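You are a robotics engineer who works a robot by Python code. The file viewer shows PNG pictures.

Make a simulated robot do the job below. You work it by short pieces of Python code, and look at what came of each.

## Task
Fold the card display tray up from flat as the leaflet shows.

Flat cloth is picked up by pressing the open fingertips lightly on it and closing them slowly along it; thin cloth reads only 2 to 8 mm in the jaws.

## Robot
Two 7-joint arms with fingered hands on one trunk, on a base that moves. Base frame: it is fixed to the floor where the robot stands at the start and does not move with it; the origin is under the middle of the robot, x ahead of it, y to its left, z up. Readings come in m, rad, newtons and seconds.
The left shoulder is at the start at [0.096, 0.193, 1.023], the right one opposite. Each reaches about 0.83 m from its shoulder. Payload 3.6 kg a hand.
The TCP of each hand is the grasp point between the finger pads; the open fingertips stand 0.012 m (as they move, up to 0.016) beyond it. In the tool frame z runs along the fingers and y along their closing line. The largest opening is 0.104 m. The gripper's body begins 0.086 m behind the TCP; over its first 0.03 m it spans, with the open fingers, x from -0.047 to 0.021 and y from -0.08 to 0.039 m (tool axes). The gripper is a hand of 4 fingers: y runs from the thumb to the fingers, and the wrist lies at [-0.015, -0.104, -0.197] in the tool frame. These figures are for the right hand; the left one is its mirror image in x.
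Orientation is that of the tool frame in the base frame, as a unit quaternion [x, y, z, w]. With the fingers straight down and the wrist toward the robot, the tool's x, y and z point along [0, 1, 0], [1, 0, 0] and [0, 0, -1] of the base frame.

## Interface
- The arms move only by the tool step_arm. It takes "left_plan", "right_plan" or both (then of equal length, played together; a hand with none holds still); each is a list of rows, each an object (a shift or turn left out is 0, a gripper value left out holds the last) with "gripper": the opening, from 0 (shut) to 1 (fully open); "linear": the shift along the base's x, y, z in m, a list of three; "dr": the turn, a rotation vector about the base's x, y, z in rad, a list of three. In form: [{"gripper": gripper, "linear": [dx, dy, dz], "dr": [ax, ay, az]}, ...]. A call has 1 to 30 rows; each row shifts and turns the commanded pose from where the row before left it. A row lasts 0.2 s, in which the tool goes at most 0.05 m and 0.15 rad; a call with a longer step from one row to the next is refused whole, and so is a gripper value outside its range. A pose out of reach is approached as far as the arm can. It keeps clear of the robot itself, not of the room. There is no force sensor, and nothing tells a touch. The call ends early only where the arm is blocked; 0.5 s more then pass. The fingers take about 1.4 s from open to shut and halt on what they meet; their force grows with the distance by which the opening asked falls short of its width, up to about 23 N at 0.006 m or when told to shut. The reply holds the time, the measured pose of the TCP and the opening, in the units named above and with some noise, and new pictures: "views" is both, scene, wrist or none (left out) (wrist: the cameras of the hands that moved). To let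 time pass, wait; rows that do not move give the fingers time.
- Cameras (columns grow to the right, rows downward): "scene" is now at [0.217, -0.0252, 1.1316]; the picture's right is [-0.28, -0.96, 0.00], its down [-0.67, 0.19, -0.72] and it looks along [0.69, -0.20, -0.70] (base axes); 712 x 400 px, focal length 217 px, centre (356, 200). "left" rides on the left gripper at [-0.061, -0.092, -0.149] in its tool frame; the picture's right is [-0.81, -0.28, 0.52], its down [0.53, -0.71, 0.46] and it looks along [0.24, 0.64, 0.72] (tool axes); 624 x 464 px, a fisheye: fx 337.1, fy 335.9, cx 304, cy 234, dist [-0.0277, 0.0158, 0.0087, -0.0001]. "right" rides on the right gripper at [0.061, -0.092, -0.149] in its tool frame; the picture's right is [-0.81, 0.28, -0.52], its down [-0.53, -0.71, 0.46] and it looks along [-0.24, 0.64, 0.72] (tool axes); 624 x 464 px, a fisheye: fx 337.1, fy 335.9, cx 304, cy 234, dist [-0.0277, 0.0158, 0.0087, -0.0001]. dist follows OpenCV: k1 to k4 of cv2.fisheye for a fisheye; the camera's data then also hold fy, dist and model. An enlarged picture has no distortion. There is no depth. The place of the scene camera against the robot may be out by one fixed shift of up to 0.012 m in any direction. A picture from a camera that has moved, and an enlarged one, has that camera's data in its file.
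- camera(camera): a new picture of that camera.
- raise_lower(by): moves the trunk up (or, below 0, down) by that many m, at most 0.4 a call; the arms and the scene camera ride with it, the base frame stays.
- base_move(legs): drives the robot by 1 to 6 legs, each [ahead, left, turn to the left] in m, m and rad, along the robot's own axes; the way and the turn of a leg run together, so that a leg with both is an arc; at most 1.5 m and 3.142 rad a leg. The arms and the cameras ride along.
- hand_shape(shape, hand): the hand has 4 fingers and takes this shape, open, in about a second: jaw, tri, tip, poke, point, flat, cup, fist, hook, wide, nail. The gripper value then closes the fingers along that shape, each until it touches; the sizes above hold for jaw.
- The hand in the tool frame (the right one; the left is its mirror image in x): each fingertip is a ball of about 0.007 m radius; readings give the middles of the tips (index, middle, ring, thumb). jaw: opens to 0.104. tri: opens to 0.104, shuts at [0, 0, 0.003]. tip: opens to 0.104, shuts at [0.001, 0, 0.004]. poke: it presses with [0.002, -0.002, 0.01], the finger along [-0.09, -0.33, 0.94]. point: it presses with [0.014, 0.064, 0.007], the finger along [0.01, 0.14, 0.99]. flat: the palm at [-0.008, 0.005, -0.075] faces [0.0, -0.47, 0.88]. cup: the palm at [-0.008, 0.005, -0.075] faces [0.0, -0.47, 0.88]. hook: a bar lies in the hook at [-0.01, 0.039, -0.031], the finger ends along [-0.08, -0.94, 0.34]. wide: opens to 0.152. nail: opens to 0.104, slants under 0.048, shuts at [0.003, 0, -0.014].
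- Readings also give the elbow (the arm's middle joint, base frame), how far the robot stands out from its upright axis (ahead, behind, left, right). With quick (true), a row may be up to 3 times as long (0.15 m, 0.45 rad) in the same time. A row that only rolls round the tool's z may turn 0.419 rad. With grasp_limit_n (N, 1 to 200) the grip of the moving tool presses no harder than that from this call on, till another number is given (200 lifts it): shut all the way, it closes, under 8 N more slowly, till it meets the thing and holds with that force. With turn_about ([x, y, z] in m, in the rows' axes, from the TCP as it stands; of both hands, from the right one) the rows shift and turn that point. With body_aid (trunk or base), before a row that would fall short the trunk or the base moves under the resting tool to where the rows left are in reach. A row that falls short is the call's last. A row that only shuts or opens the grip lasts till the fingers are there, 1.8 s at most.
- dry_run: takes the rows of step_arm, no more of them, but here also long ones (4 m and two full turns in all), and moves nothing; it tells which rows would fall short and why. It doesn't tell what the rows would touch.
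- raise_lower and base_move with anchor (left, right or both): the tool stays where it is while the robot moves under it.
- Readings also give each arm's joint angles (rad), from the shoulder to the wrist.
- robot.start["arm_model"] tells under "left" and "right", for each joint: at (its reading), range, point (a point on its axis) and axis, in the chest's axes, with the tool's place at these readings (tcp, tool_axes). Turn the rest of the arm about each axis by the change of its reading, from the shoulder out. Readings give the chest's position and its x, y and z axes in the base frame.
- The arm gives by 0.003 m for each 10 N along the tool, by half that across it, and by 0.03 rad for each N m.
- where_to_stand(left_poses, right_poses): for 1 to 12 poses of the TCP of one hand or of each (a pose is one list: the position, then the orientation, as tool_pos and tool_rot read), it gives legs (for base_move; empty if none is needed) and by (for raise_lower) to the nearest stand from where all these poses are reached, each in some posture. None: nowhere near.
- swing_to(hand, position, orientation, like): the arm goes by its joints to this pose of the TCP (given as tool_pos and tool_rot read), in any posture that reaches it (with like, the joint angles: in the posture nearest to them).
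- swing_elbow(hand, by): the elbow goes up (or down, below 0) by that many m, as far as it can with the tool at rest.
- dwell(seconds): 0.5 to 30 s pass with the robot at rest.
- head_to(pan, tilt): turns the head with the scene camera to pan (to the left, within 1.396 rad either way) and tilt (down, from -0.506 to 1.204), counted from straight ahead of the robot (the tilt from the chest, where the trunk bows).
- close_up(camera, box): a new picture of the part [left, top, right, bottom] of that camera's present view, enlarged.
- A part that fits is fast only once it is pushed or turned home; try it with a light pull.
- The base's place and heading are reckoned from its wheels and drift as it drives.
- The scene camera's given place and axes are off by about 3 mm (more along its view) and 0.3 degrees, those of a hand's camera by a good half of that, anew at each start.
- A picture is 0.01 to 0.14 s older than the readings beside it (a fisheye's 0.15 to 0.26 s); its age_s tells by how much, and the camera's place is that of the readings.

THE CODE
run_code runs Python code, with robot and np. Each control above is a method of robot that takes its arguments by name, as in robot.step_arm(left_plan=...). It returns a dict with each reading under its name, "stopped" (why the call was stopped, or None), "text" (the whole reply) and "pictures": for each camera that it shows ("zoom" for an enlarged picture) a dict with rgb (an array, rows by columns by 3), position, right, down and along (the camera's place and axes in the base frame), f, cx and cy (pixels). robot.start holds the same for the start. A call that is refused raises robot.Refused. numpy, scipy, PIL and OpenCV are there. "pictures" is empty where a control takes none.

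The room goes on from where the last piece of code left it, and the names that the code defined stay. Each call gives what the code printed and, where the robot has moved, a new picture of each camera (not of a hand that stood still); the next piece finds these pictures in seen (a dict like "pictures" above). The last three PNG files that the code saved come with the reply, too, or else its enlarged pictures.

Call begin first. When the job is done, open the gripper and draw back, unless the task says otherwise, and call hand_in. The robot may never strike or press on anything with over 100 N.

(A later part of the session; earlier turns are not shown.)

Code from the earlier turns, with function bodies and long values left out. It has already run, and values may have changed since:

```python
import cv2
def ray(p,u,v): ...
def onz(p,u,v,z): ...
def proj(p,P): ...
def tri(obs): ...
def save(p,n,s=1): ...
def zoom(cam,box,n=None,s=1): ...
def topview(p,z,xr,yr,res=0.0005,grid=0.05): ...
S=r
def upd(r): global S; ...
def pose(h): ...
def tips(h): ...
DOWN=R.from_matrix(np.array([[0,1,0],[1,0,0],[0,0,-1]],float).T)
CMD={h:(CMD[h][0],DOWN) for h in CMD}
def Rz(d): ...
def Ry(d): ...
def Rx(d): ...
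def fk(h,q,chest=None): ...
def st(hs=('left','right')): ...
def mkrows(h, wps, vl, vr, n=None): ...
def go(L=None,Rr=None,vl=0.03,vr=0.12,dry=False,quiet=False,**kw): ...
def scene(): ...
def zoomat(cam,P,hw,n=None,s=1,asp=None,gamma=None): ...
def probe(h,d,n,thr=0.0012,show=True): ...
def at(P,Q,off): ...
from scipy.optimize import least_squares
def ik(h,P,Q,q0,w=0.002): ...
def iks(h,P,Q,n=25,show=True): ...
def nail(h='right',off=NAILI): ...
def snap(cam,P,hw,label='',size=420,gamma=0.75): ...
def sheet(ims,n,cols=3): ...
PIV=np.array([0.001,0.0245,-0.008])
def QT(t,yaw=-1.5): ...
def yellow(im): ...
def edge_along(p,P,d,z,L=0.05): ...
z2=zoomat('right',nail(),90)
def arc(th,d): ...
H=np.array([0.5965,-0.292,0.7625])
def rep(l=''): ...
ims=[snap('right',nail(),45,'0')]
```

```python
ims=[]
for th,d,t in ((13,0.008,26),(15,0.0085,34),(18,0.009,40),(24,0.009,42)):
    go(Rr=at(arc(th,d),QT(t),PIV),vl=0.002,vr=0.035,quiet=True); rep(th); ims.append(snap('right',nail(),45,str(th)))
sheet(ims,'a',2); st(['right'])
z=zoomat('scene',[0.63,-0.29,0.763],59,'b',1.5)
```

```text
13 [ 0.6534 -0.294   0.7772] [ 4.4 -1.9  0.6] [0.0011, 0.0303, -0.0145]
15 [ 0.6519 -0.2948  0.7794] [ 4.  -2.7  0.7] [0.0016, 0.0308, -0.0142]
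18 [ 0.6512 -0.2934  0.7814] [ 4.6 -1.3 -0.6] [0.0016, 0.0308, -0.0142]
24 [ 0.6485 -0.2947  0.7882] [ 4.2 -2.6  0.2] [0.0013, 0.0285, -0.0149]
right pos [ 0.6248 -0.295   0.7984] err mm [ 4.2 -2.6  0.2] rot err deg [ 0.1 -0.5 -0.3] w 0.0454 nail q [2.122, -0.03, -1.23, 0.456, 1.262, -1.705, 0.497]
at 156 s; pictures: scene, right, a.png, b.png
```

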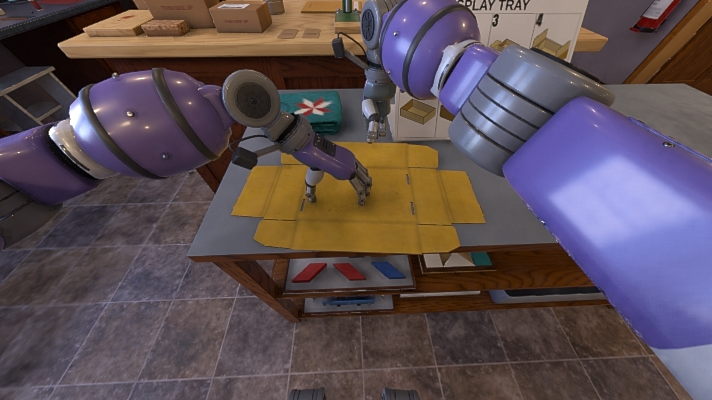

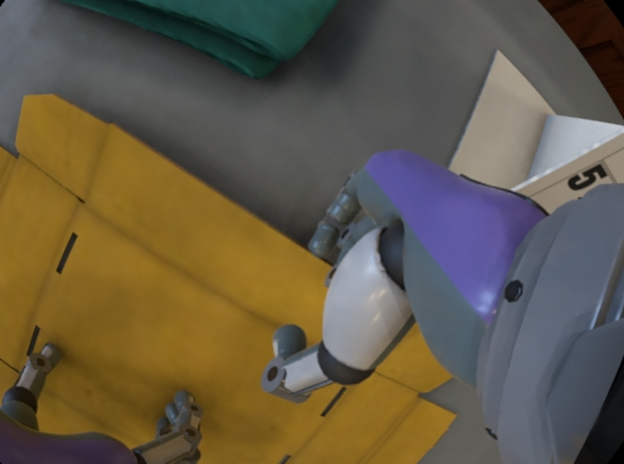

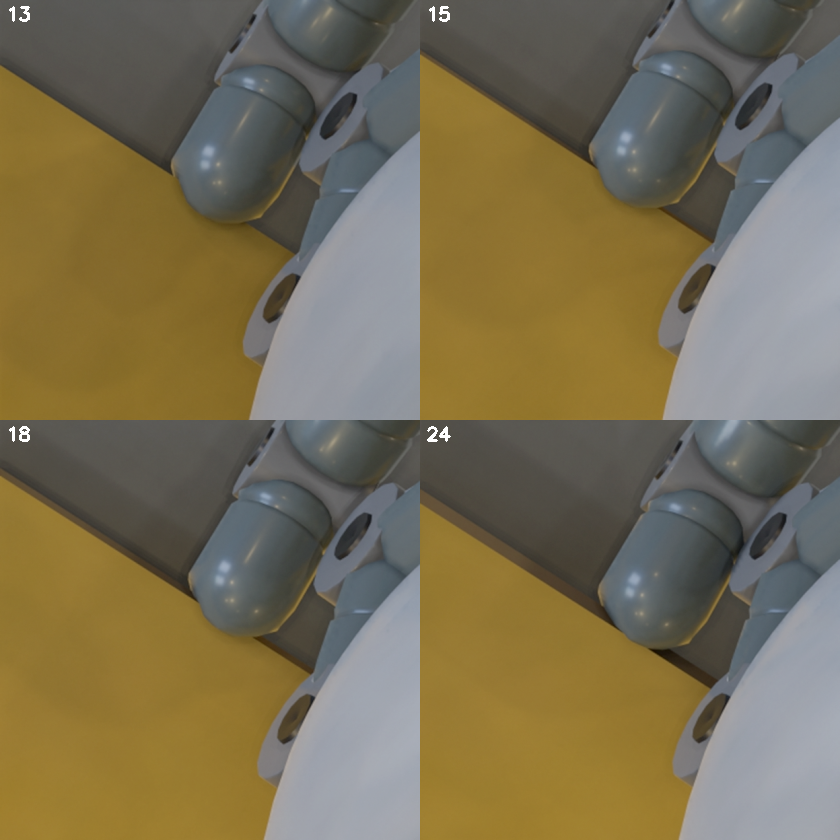

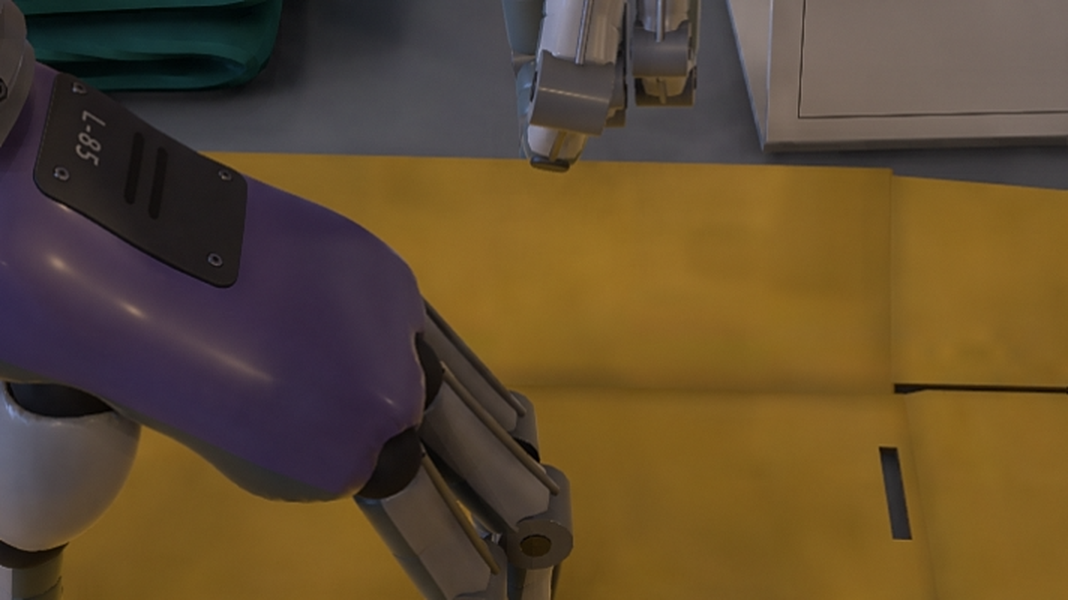

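```python
ims=[]
for th,d,t in ((29,0.011,44),(35,0.013,45),(42,0.015,45),(50,0.017,45)):
    go(Rr=at(arc(th,d),QT(t),PIV),vl=0.004,vr=0.035,quiet=True); rep(th); ims.append(snap('right',nail(),45,str(th)))
sheet(ims,'a',2); st(['right'])
z=zoomat('scene',[0.63,-0.29,0.763],59,'b',1.5)
```

```text
29 [ 0.6431 -0.2945  0.7938] [ 3.3 -2.4  1. ] [0.0009, 0.0298, -0.0136]
35 [ 0.6379 -0.2921  0.7977] [ 3.5 -0.  -0.5] [0.0018, 0.0313, -0.0126]
42 [ 0.6288 -0.2934  0.8036] [ 1.1 -1.4 -0.5] [0.0013, 0.0297, -0.0146]
50 [ 0.6224 -0.2925  0.8062] [ 2.9 -0.4 -3.9] [0.0013, 0.0308, -0.0146]
right pos [ 0.5993 -0.2928  0.8178] err mm [ 2.9 -0.4 -3.9] rot err deg [-0.  -0.3 -0.2] w 0.0471 nail q [2.161, 0.07, -1.361, 0.672, 1.459, -1.77, 0.632]
at 160 s; pictures: scene, right, a.png, b.png
```

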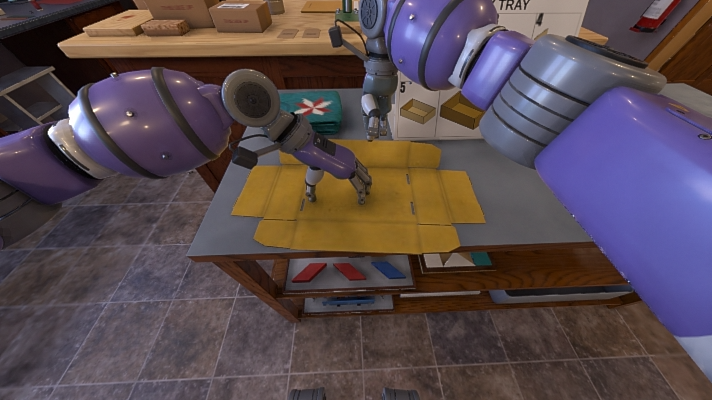

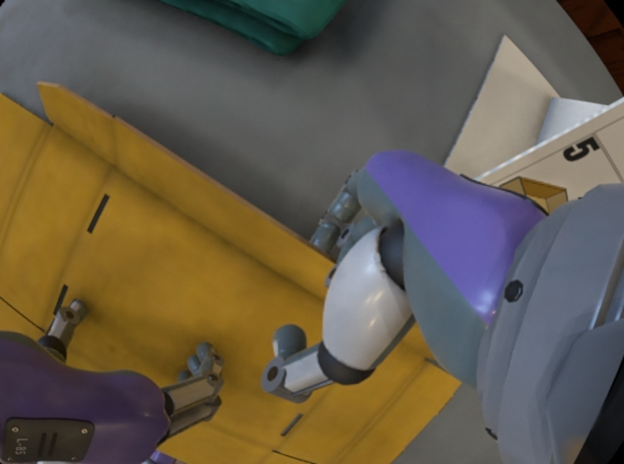

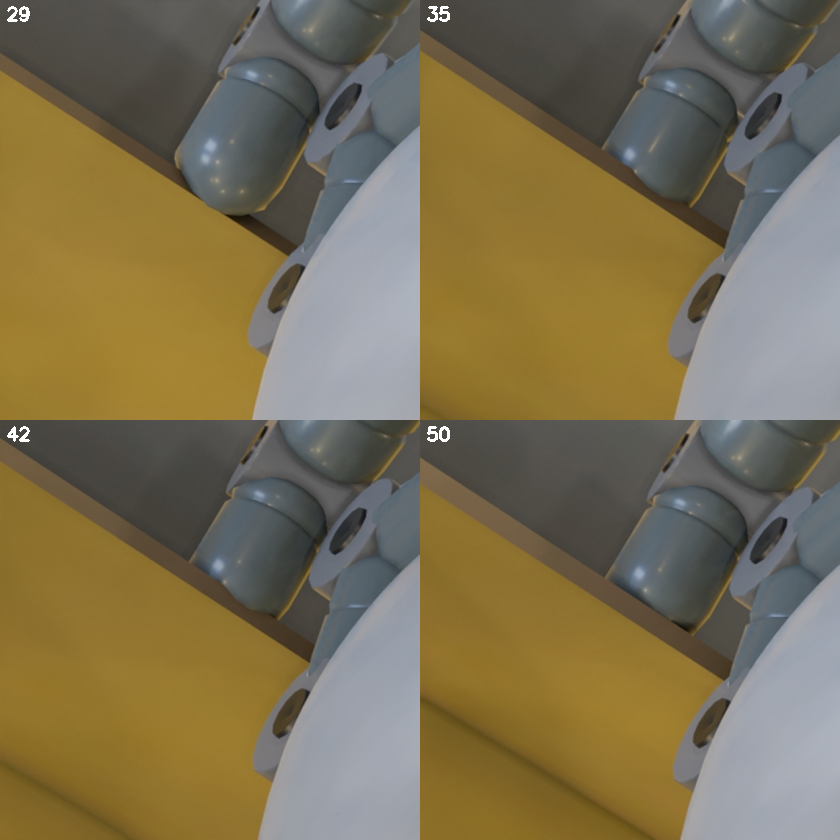

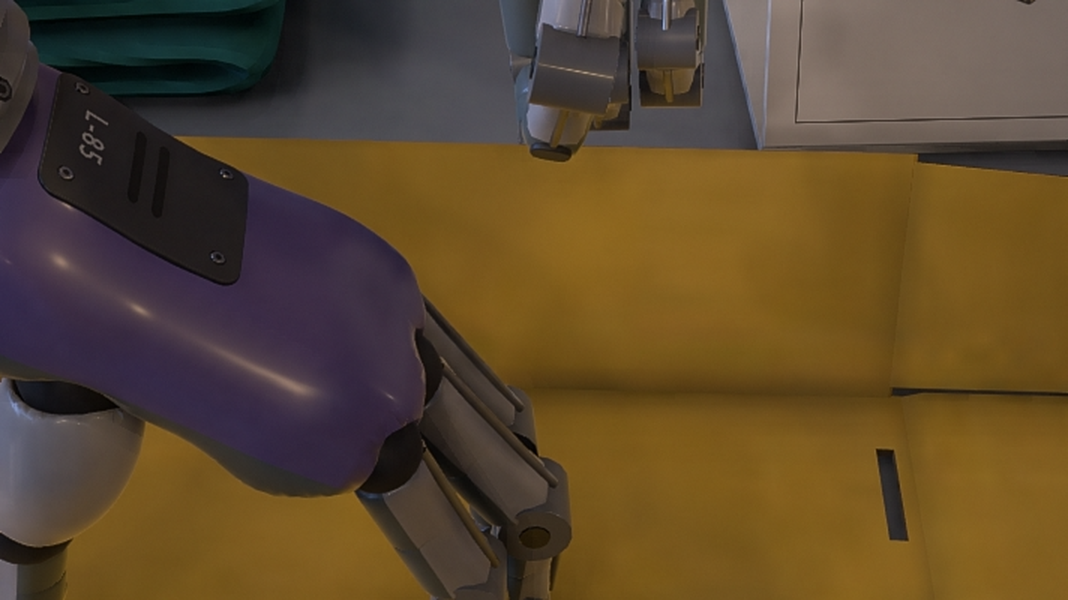

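```python
A2,B2,BE,HW,LE,HE,WS,HF=0.0762,0.1172,0.1148,0.0635,0.072,0.0645,0.0062,0.0605
ST=dict(x=0.519,y=-0.264,z=0.7632,yaw=-1.6,F=62,N=0,FL=0,FR=0,NL=0,NR=0,L=0,L2=0,L3=0,R=0,R2=0,R3=0)
def model(s):
    pts={};polys=[]
    def add(names_pts,close=True):
        for n,p in names_pts: pts[n]=np.array(p,float)
        polys.append(([n for n,p in names_pts],close))
    add([('bFL',(A2,B2,0)),('bFR',(A2,-B2,0)),('bNR',(-A2,-B2,0)),('bNL',(-A2,B2,0))])
    for w,sa in (('F',1),('N',-1)):
        t=np.radians(s[w]); u=np.array([sa*np.cos(t),0,np.sin(t)]); n=np.array([-sa*np.sin(t),0,np.cos(t)]); o=np.array([sa*A2,0,0]); eb=np.array([0,1.,0])
        add([('w0'+w+'L',o+BE*eb),('w'+w+'L',o+BE*eb+HW*u),('w'+w+'R',o-BE*eb+HW*u),('w0'+w+'R',o-BE*eb)])
        for e,sb in (('L',1),('R',-1)):
            f=np.radians(s[w+e]); v=sb*eb*np.cos(f)+n*np.sin(f); oo=o+sb*BE*eb
            add([('e%s%d'%(w+e,i),oo+a*v+b*u) for i,(a,b) in enumerate([(0,0.003),(0.068,0.003),(LE,0.007),(LE,0.0465),(0.047,0.059),(0,0.0615)])])
            pts['s'+w+e]=np.array([sa*0.0405,sb*0.1117,0])
            add([('s%s%d'%(w+e,i),(sa*0.0405+a,sb*0.1117+b,0)) for i,(a,b) in enumerate([(.0157,.0022),(.0157,-.0022),(-.0157,-.0022),(-.0157,.0022)])])
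    for e,sb in (('L',1),('R',-1)):
        o=np.array([0,sb*B2,0]); t=0; ea=np.array([1.,0,0])
        for k,l,h0,h1 in ((e,HE,0.0775,0.0775),(e+'2',WS,0.0735,0.0735),(e+'3',HF,0.0735,0.0712)):
            t+=np.radians(s[k]); u=np.array([0,sb*np.cos(t),np.sin(t)]); o2=o+l*u
            add([(k+'F0',o+h0*ea),(k+'F',o2+h1*ea),(k+'N',o2-h1*ea),(k+'N0',o-h0*ea)]); o=o2
    Rm=Rz(s['yaw']); c=np.array([s['x'],s['y'],s['z']])
    return {k:Rm.apply(v)+c for k,v in pts.items()},polys
def overlay(p,s=None,sc=2,gamma=0.8):
    s=s or ST; pts,polys=model(s); im=np.clip((p['rgb']/255.)**gamma*255,0,255).astype(np.uint8)
    im=cv2.resize(im,None,fx=sc,fy=sc,interpolation=cv2.INTER_CUBIC)
    for names,cl in polys:
        P=[pts[n] for n in names]; P.append(P[0]); P=np.concatenate([np.linspace(P[i],P[i+1],6) for i in range(len(P)-1)])
        if np.min((P-p['position'])@p['along'])<0.02: continue
        uv=proj(p,P)*sc
        cv2.polylines(im,[np.round(uv*8).astype(np.int32)],False,(0,255,255),1,cv2.LINE_AA,3)
    return im
def fit(obs,free,s=None,apply=True):
    # obs: list of (pic,scale,{name:(u,v)})
    s=dict(s or ST); sc={k:(0.001 if k in 'xyz' else 1.0) for k in free}
    def f(v):
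        for k,a in zip(free,v): s[k]=a*sc[k]
        pts,_=model(s); out=[]
        for p,m,d in obs:
            for n,uv in d.items():
                out+=list((proj(p,pts[n])[0]-np.array(uv)/m)/p['f']*np.linalg.norm(pts[n]-p['position'])*1000)
        return np.array(out)
    r=least_squares(f,[s[k]/sc[k] for k in free]); res=f(r.x)
    print({k:round(float(s[k]),4) for k in free},'resid mm',np.round(res,1))
    if apply: ST.update(s)
    return s
zs=zoomat('scene',[0.55,-0.265,0.763],135); save(overlay(zs),'a')
pr=robot.camera(camera='right')['pictures']['right']; save(overlay(pr),'b')
```

```text
at 160 s; pictures: a.png, b.png
```

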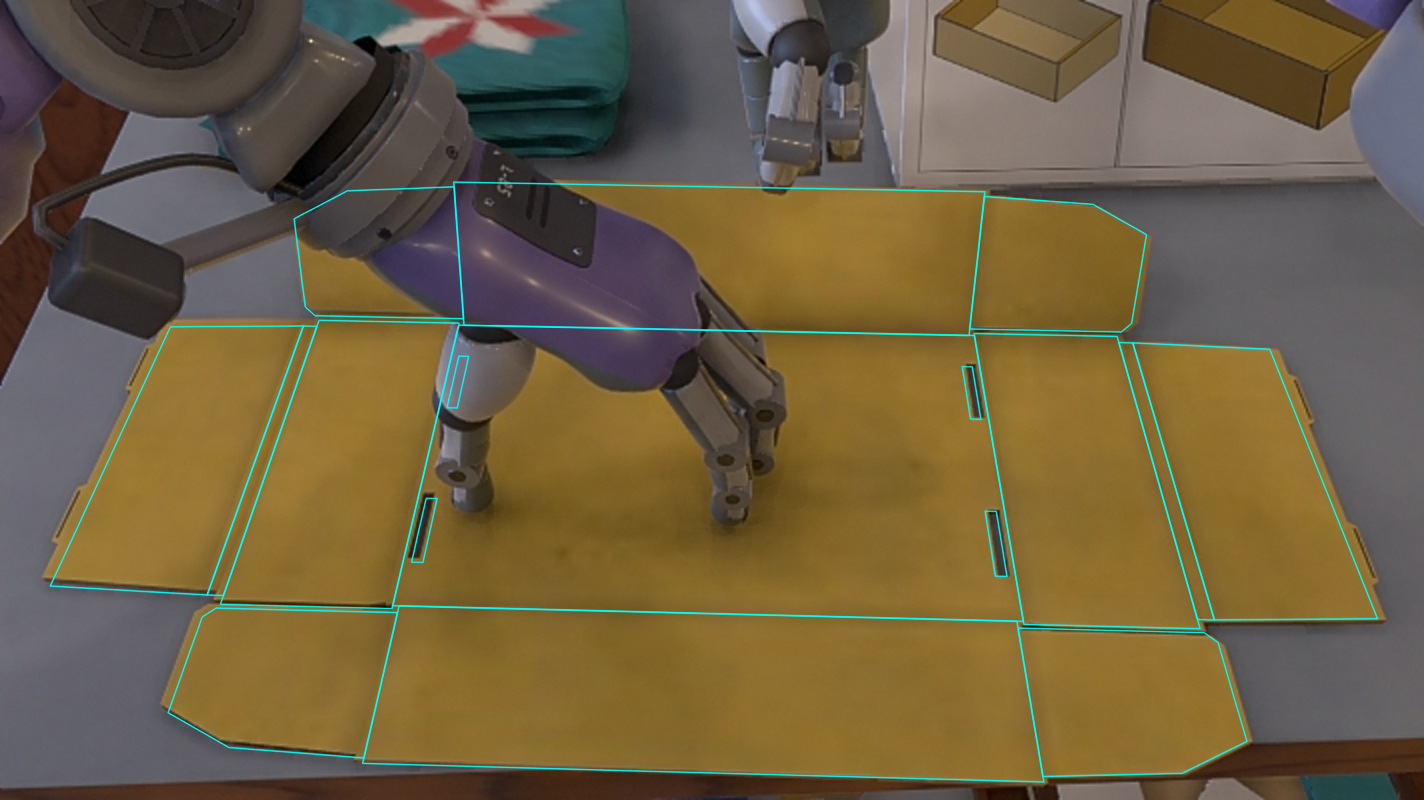

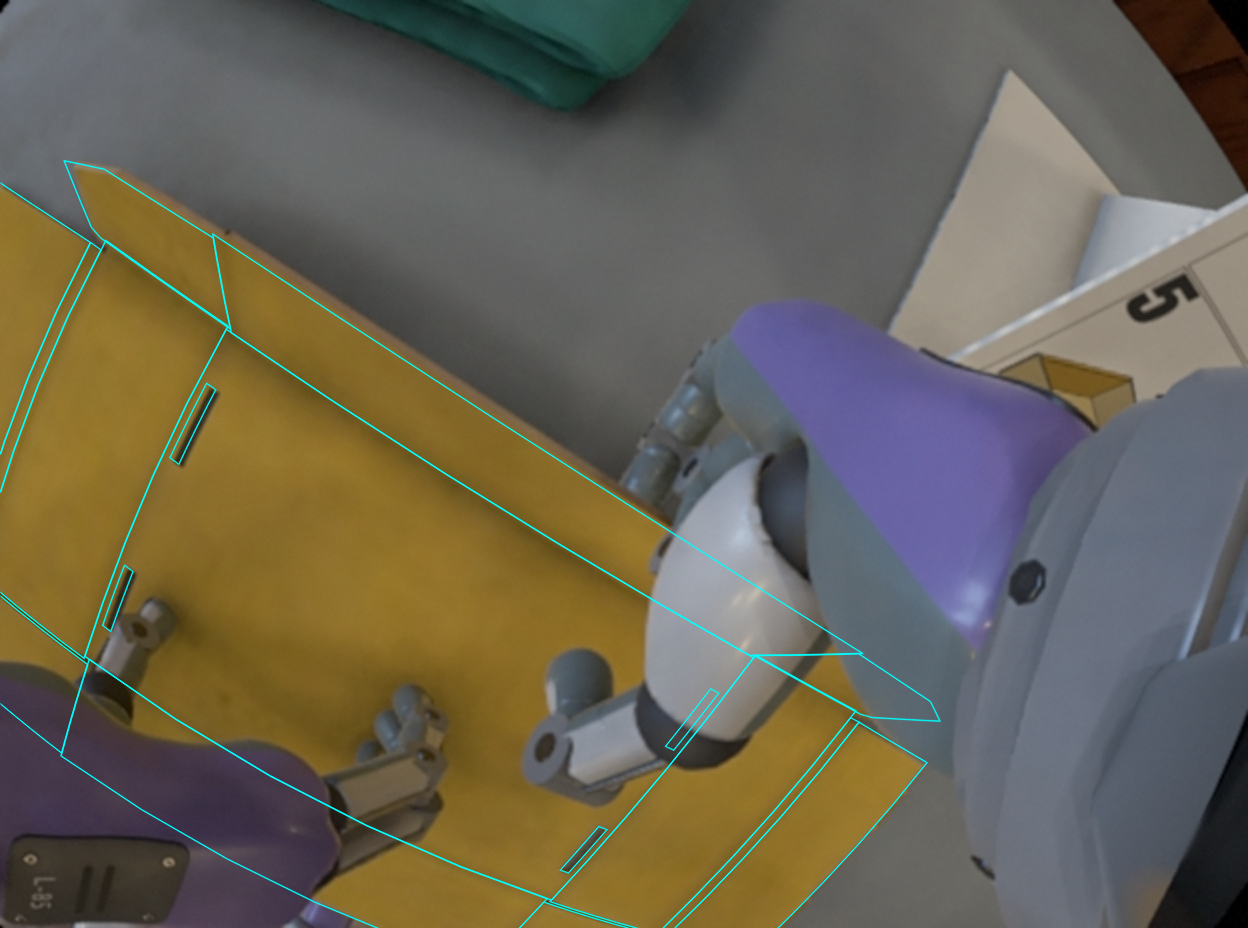

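```python
BALL=np.array([0.001,0.0305,-0.014])
def T(a,b,z=0): return Rz(ST['yaw']).apply([a,b,z])+np.array([ST['x'],ST['y'],ST['z']])
def wallpt(w,th,rad,off,b):
    sa=1 if w=='F' else -1; t=np.radians(th)
    return T(sa*(A2+rad*np.cos(t)+off*np.sin(t)),b,rad*np.sin(t)-off*np.cos(t))
print(tips('right')[0],wallpt('F',60,0.055,0.0095,-0.028))
go(Rr=[at(wallpt('F',th,rad,0.0095,-0.028),QT(45),BALL) for th,rad in ((66,0.053),(75,0.051),(85,0.050))],vl=0.004)
pr=robot.camera(camera='right')['pictures']['right']; ST['F']=85; save(overlay(pr),'a')
go(Rr=[at(wallpt('F',th,rad,0.0095,-0.028),QT(t),BALL) for th,rad,t in ((70,0.052,42),(55,0.056,38),(42,0.062,30),(40,0.08,25))],vl=0.006)
pr=robot.camera(camera='right')['pictures']['right']; ST['F']=60; save(overlay(pr),'b')
```

```text
[ 0.6315 -0.2925  0.8065] [ 0.6301 -0.2951  0.8061]
right pos [ 0.5792 -0.2953  0.8224] err mm [ 2.5 -0.6 -1.4] rot err deg [ 0.  -0.3 -0.1] w 0.0465 nail q [2.136, 0.175, -1.34, 0.909, 1.47, -1.792, 0.759]
right pos [ 0.6292 -0.2965  0.8086] err mm [ 1.  -0.4  1.1] rot err deg [0.3 0.1 0.2] w 0.0471 nail q [2.128, 0.26, -1.395, 1.107, 1.276, -1.531, 0.852]
at 165 s; pictures: scene, right, a.png, b.png
```

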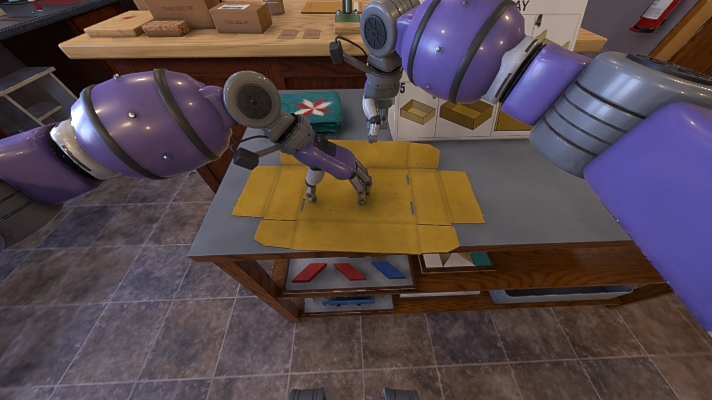

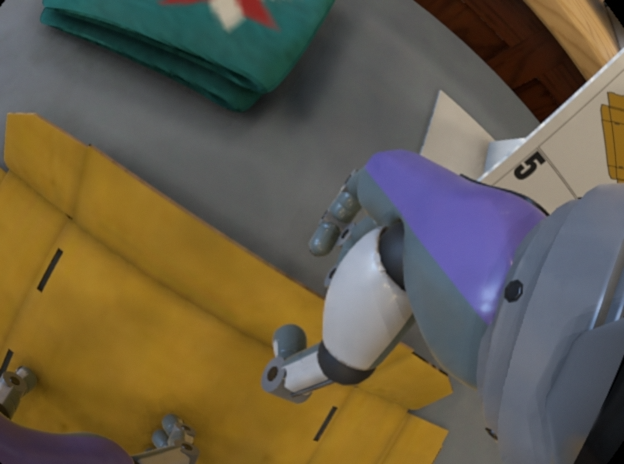

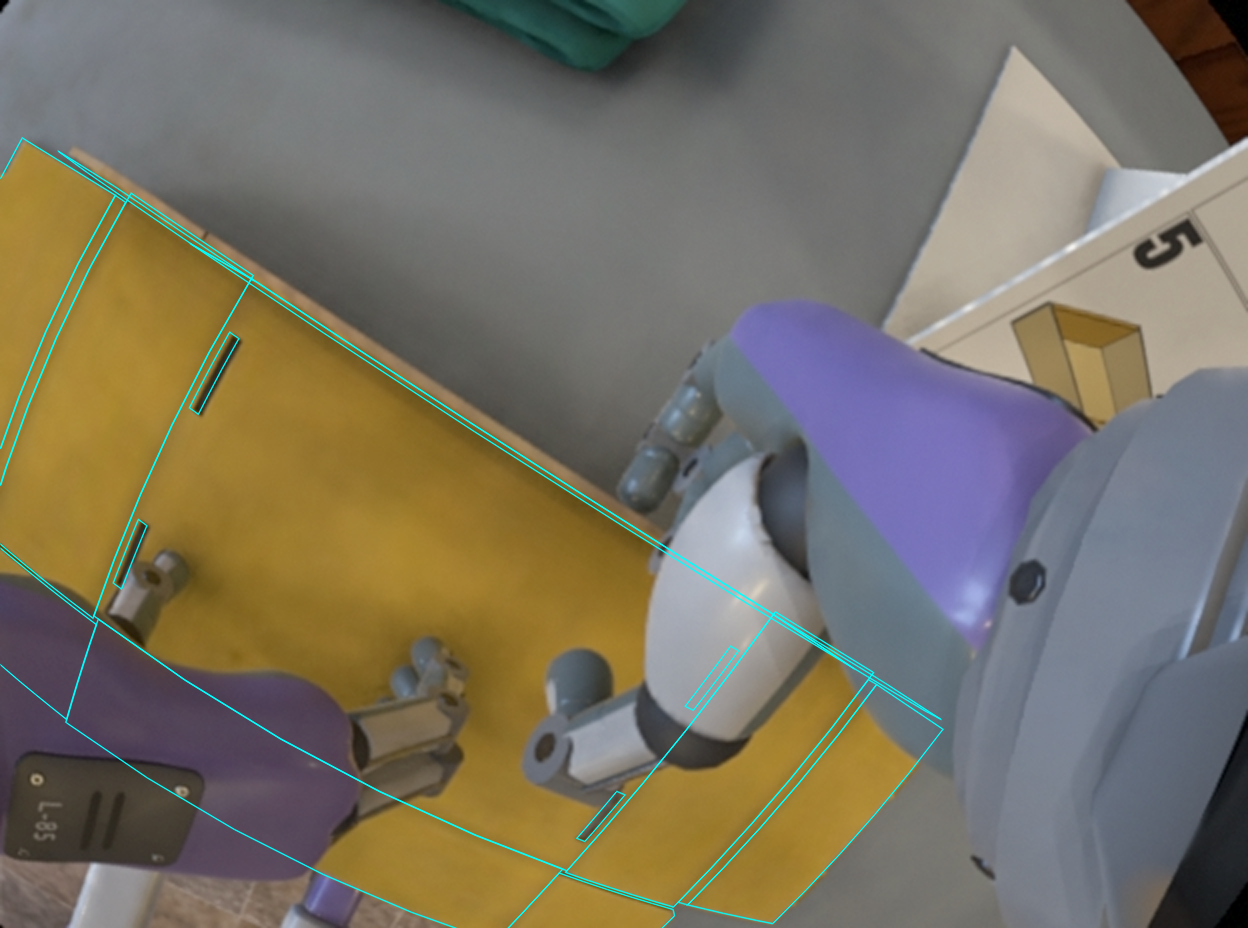

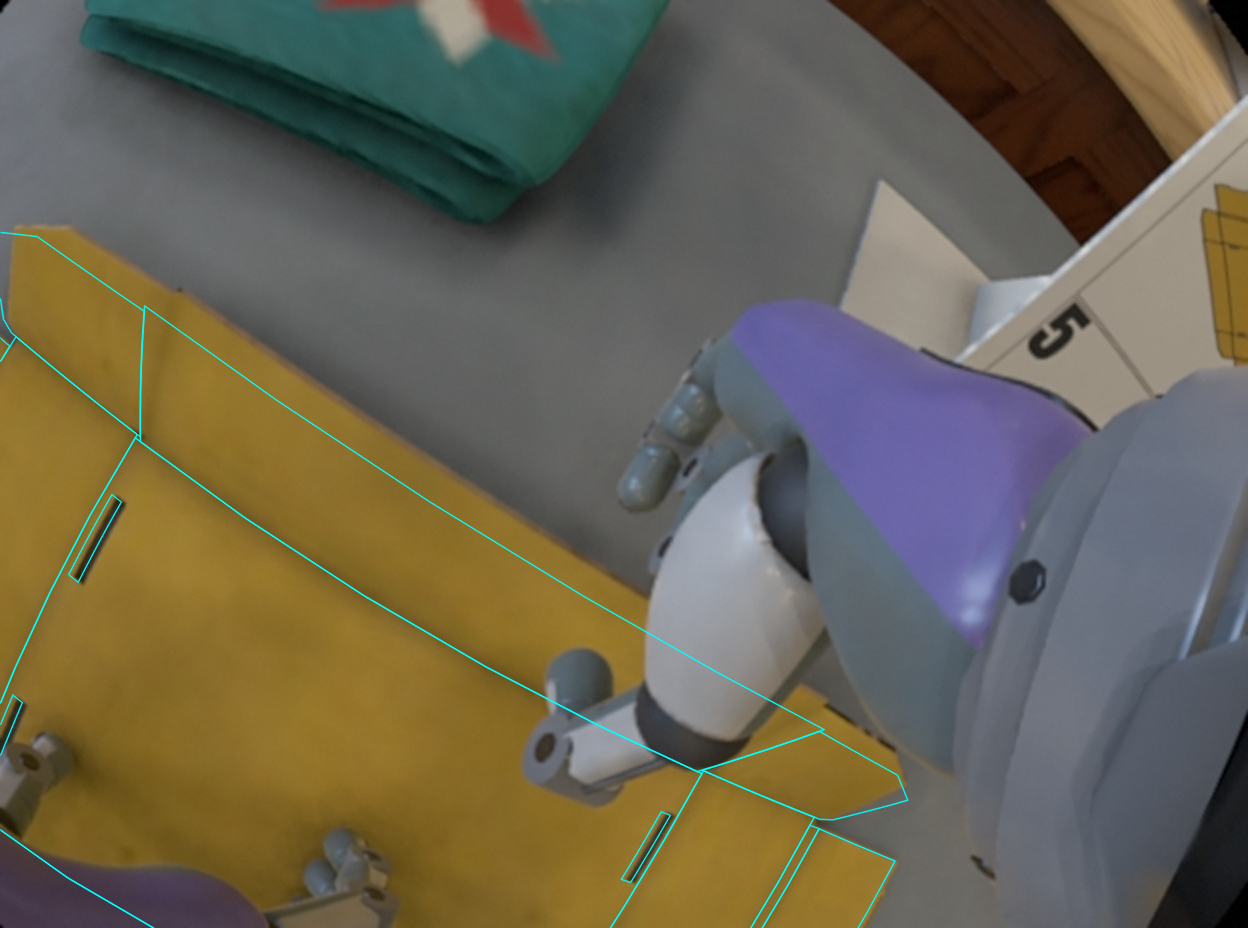

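```python
fit([(pr,2,{'sFL':(99,538),'sFR':(646,846),'wFL':(181,294),'wFR':(808,686)})],['x','y','yaw','F'])
upd(robot.dwell(seconds=10))
pr=robot.camera(camera='right')['pictures']['right']; save(overlay(pr),'b')
```

```text
{'x': 0.5178, 'y': -0.2643, 'yaw': -1.286, 'F': 44.4005} resid mm [-2.7  1.7 -0.5  1.  -0.3 -3.1  4.2  0.3]
at 175 s; pictures: scene, b.png
```

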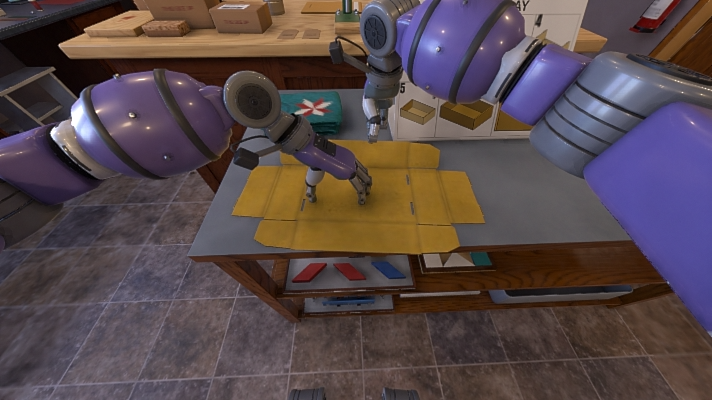

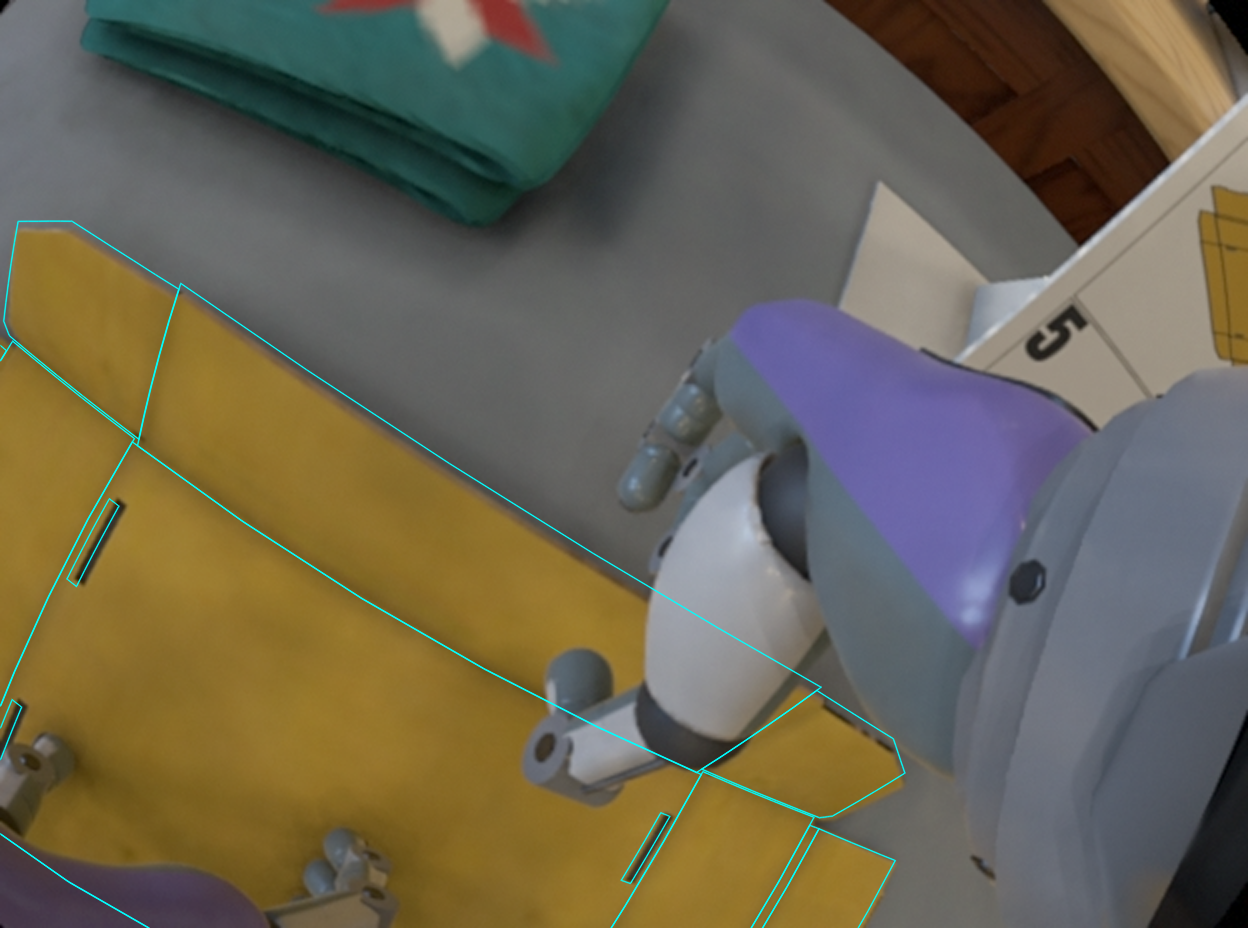

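```python
ST.update(x=0.5185,y=-0.2643,yaw=-1.4)
go(Rr=([0.61,-0.35,0.88],Rz(25)*Ry(5)*DOWN),quiet=True)
upd(robot.hand_shape(shape='poke',hand='right')); upd(robot.dwell(seconds=0.7)); print(S['right_fingertips'])
POKE=np.array([0.0016,0.0011,0.0033])
QP=Rz(25)*Ry(8)*DOWN
b=-0.068
go(Rr=[at(wallpt('F',44,0.075,0.012,b)+[0,0,0.03],QP,POKE),at(wallpt('F',44,0.066,0.014,b),QP,POKE)],vl=0.015)
go(Rr=[at(wallpt('F',th,rad,off,b),QP,POKE) for th,rad,off in ((50,0.058,0.014),(60,0.053,0.012),(75,0.051,0.0095),(90,0.050,0.0095),(105,0.05,0.0095),(118,0.05,0.0095))],vl=0.005)
ST['F']=116
zs=zoomat('scene',[0.55,-0.265,0.763],135); save(overlay(zs),'a')
pr=robot.camera(camera='right')['pictures']['right']; save(overlay(pr),'b')
```

```text
[[0.0015, 0.0013, 0.0027], [-0.0093, -0.0037, -0.0465], [-0.0246, -0.0077, -0.0561], [0.0054, -0.0034, -0.0412]]
right pos [ 0.6524 -0.3369  0.8012] err mm [ 2.1  0.4 -1.2] rot err deg [ 0.1 -0.1  0. ] w 0.0 poke q [2.047, 0.513, -1.346, 1.393, 1.192, -1.222, 0.445]
right pos [ 0.5811 -0.3373  0.8153] err mm [ 3.1 -1.8  0.1] rot err deg [ 0.1 -0.2 -0.1] w 0.0 poke q [2.044, 0.658, -1.347, 1.761, 1.152, -1.307, 0.667]
at 185 s; pictures: scene, right, a.png, b.png
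```

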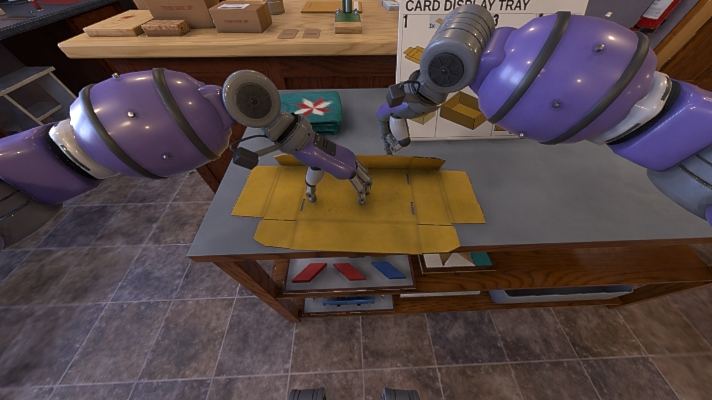

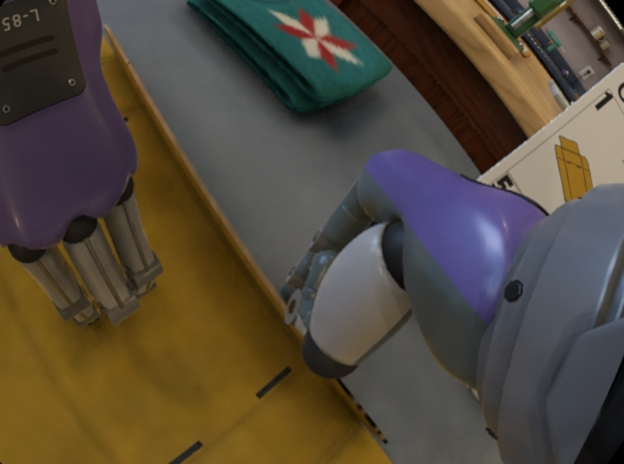

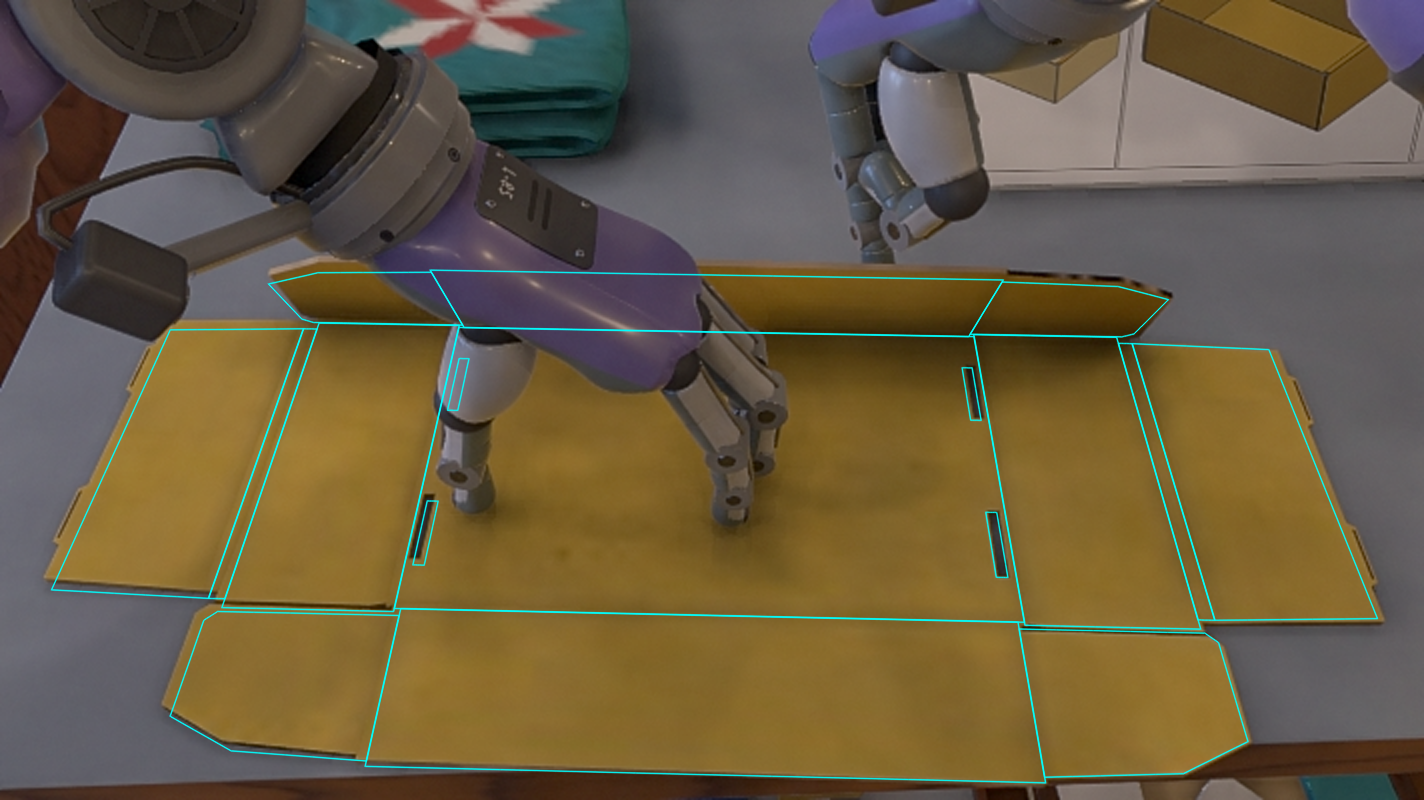

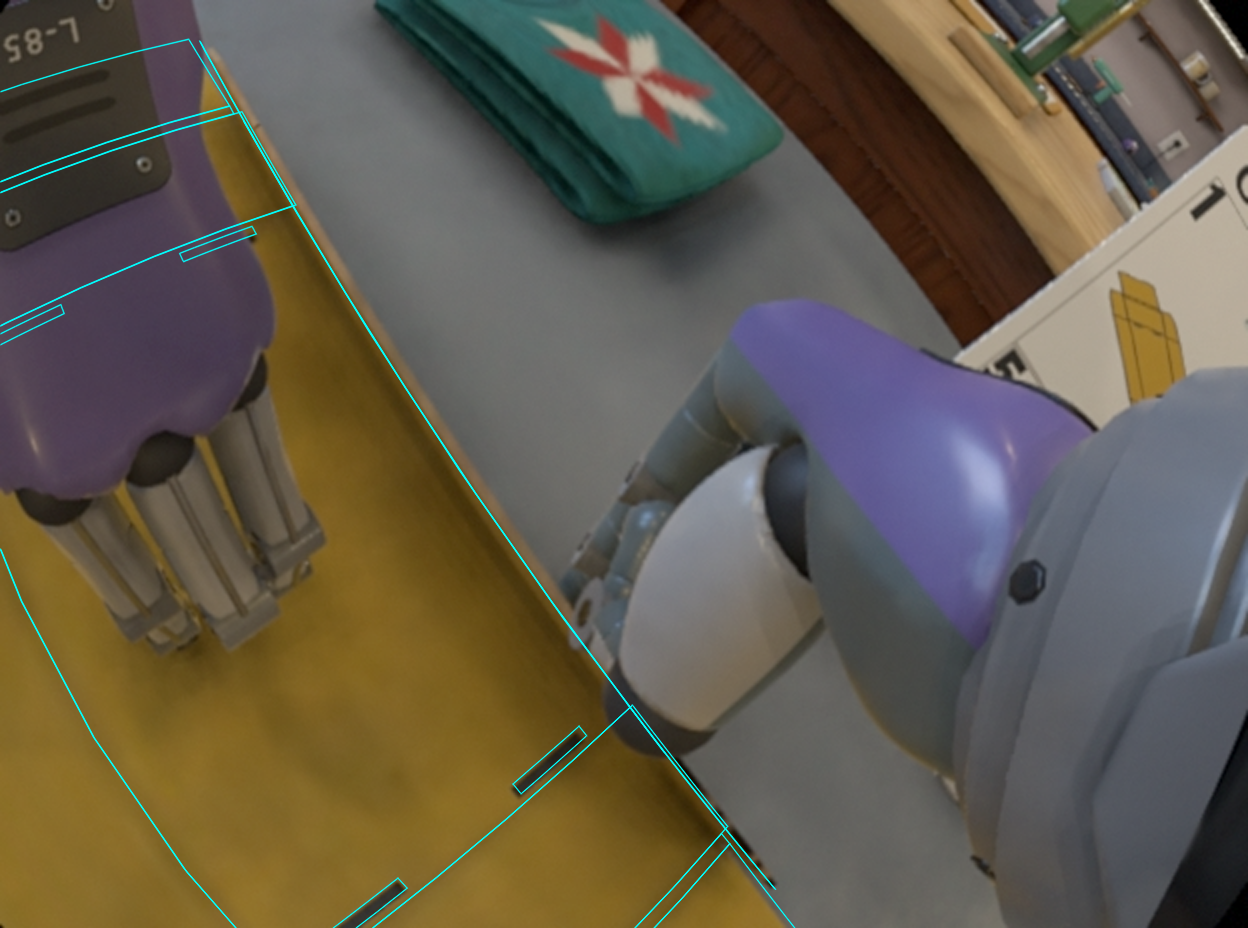

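```python
go(Rr=[at(wallpt('F',th,0.05,0.0095,b),QP,POKE) for th in (125,132)],vl=0.005)
zs=zoomat('scene',[0.55,-0.265,0.763],135); ST['F']=130; save(overlay(zs),'a')
go(Rr=[at(wallpt('F',th,0.052,0.0095,b),QP,POKE) for th in (115,95,75)]+[at(wallpt('F',72,0.075,0.0095,b),QP,POKE)],vl=0.008)
ST['F']=88
zs=zoomat('scene',[0.55,-0.265,0.763],135); save(overlay(zs),'b')
pr=robot.camera(camera='right')['pictures']['right']; save(overlay(pr),'c')
```

```text
right pos [ 0.5687 -0.3359  0.8091] err mm [ 2.  -0.7 -1. ] rot err deg [ 0.1 -0.3 -0.1] w 0.0 poke q [2.046, 0.679, -1.372, 1.815, 1.14, -1.299, 0.709]
right pos [ 0.6258 -0.3375  0.8351] err mm [ 0.5 -0.9  0.1] rot err deg [ 0.1  0.  -0. ] w 0.0 poke q [2.091, 0.567, -1.328, 1.532, 1.215, -1.3, 0.52]
at 189 s; pictures: scene, right, a.png, b.png, c.png
```

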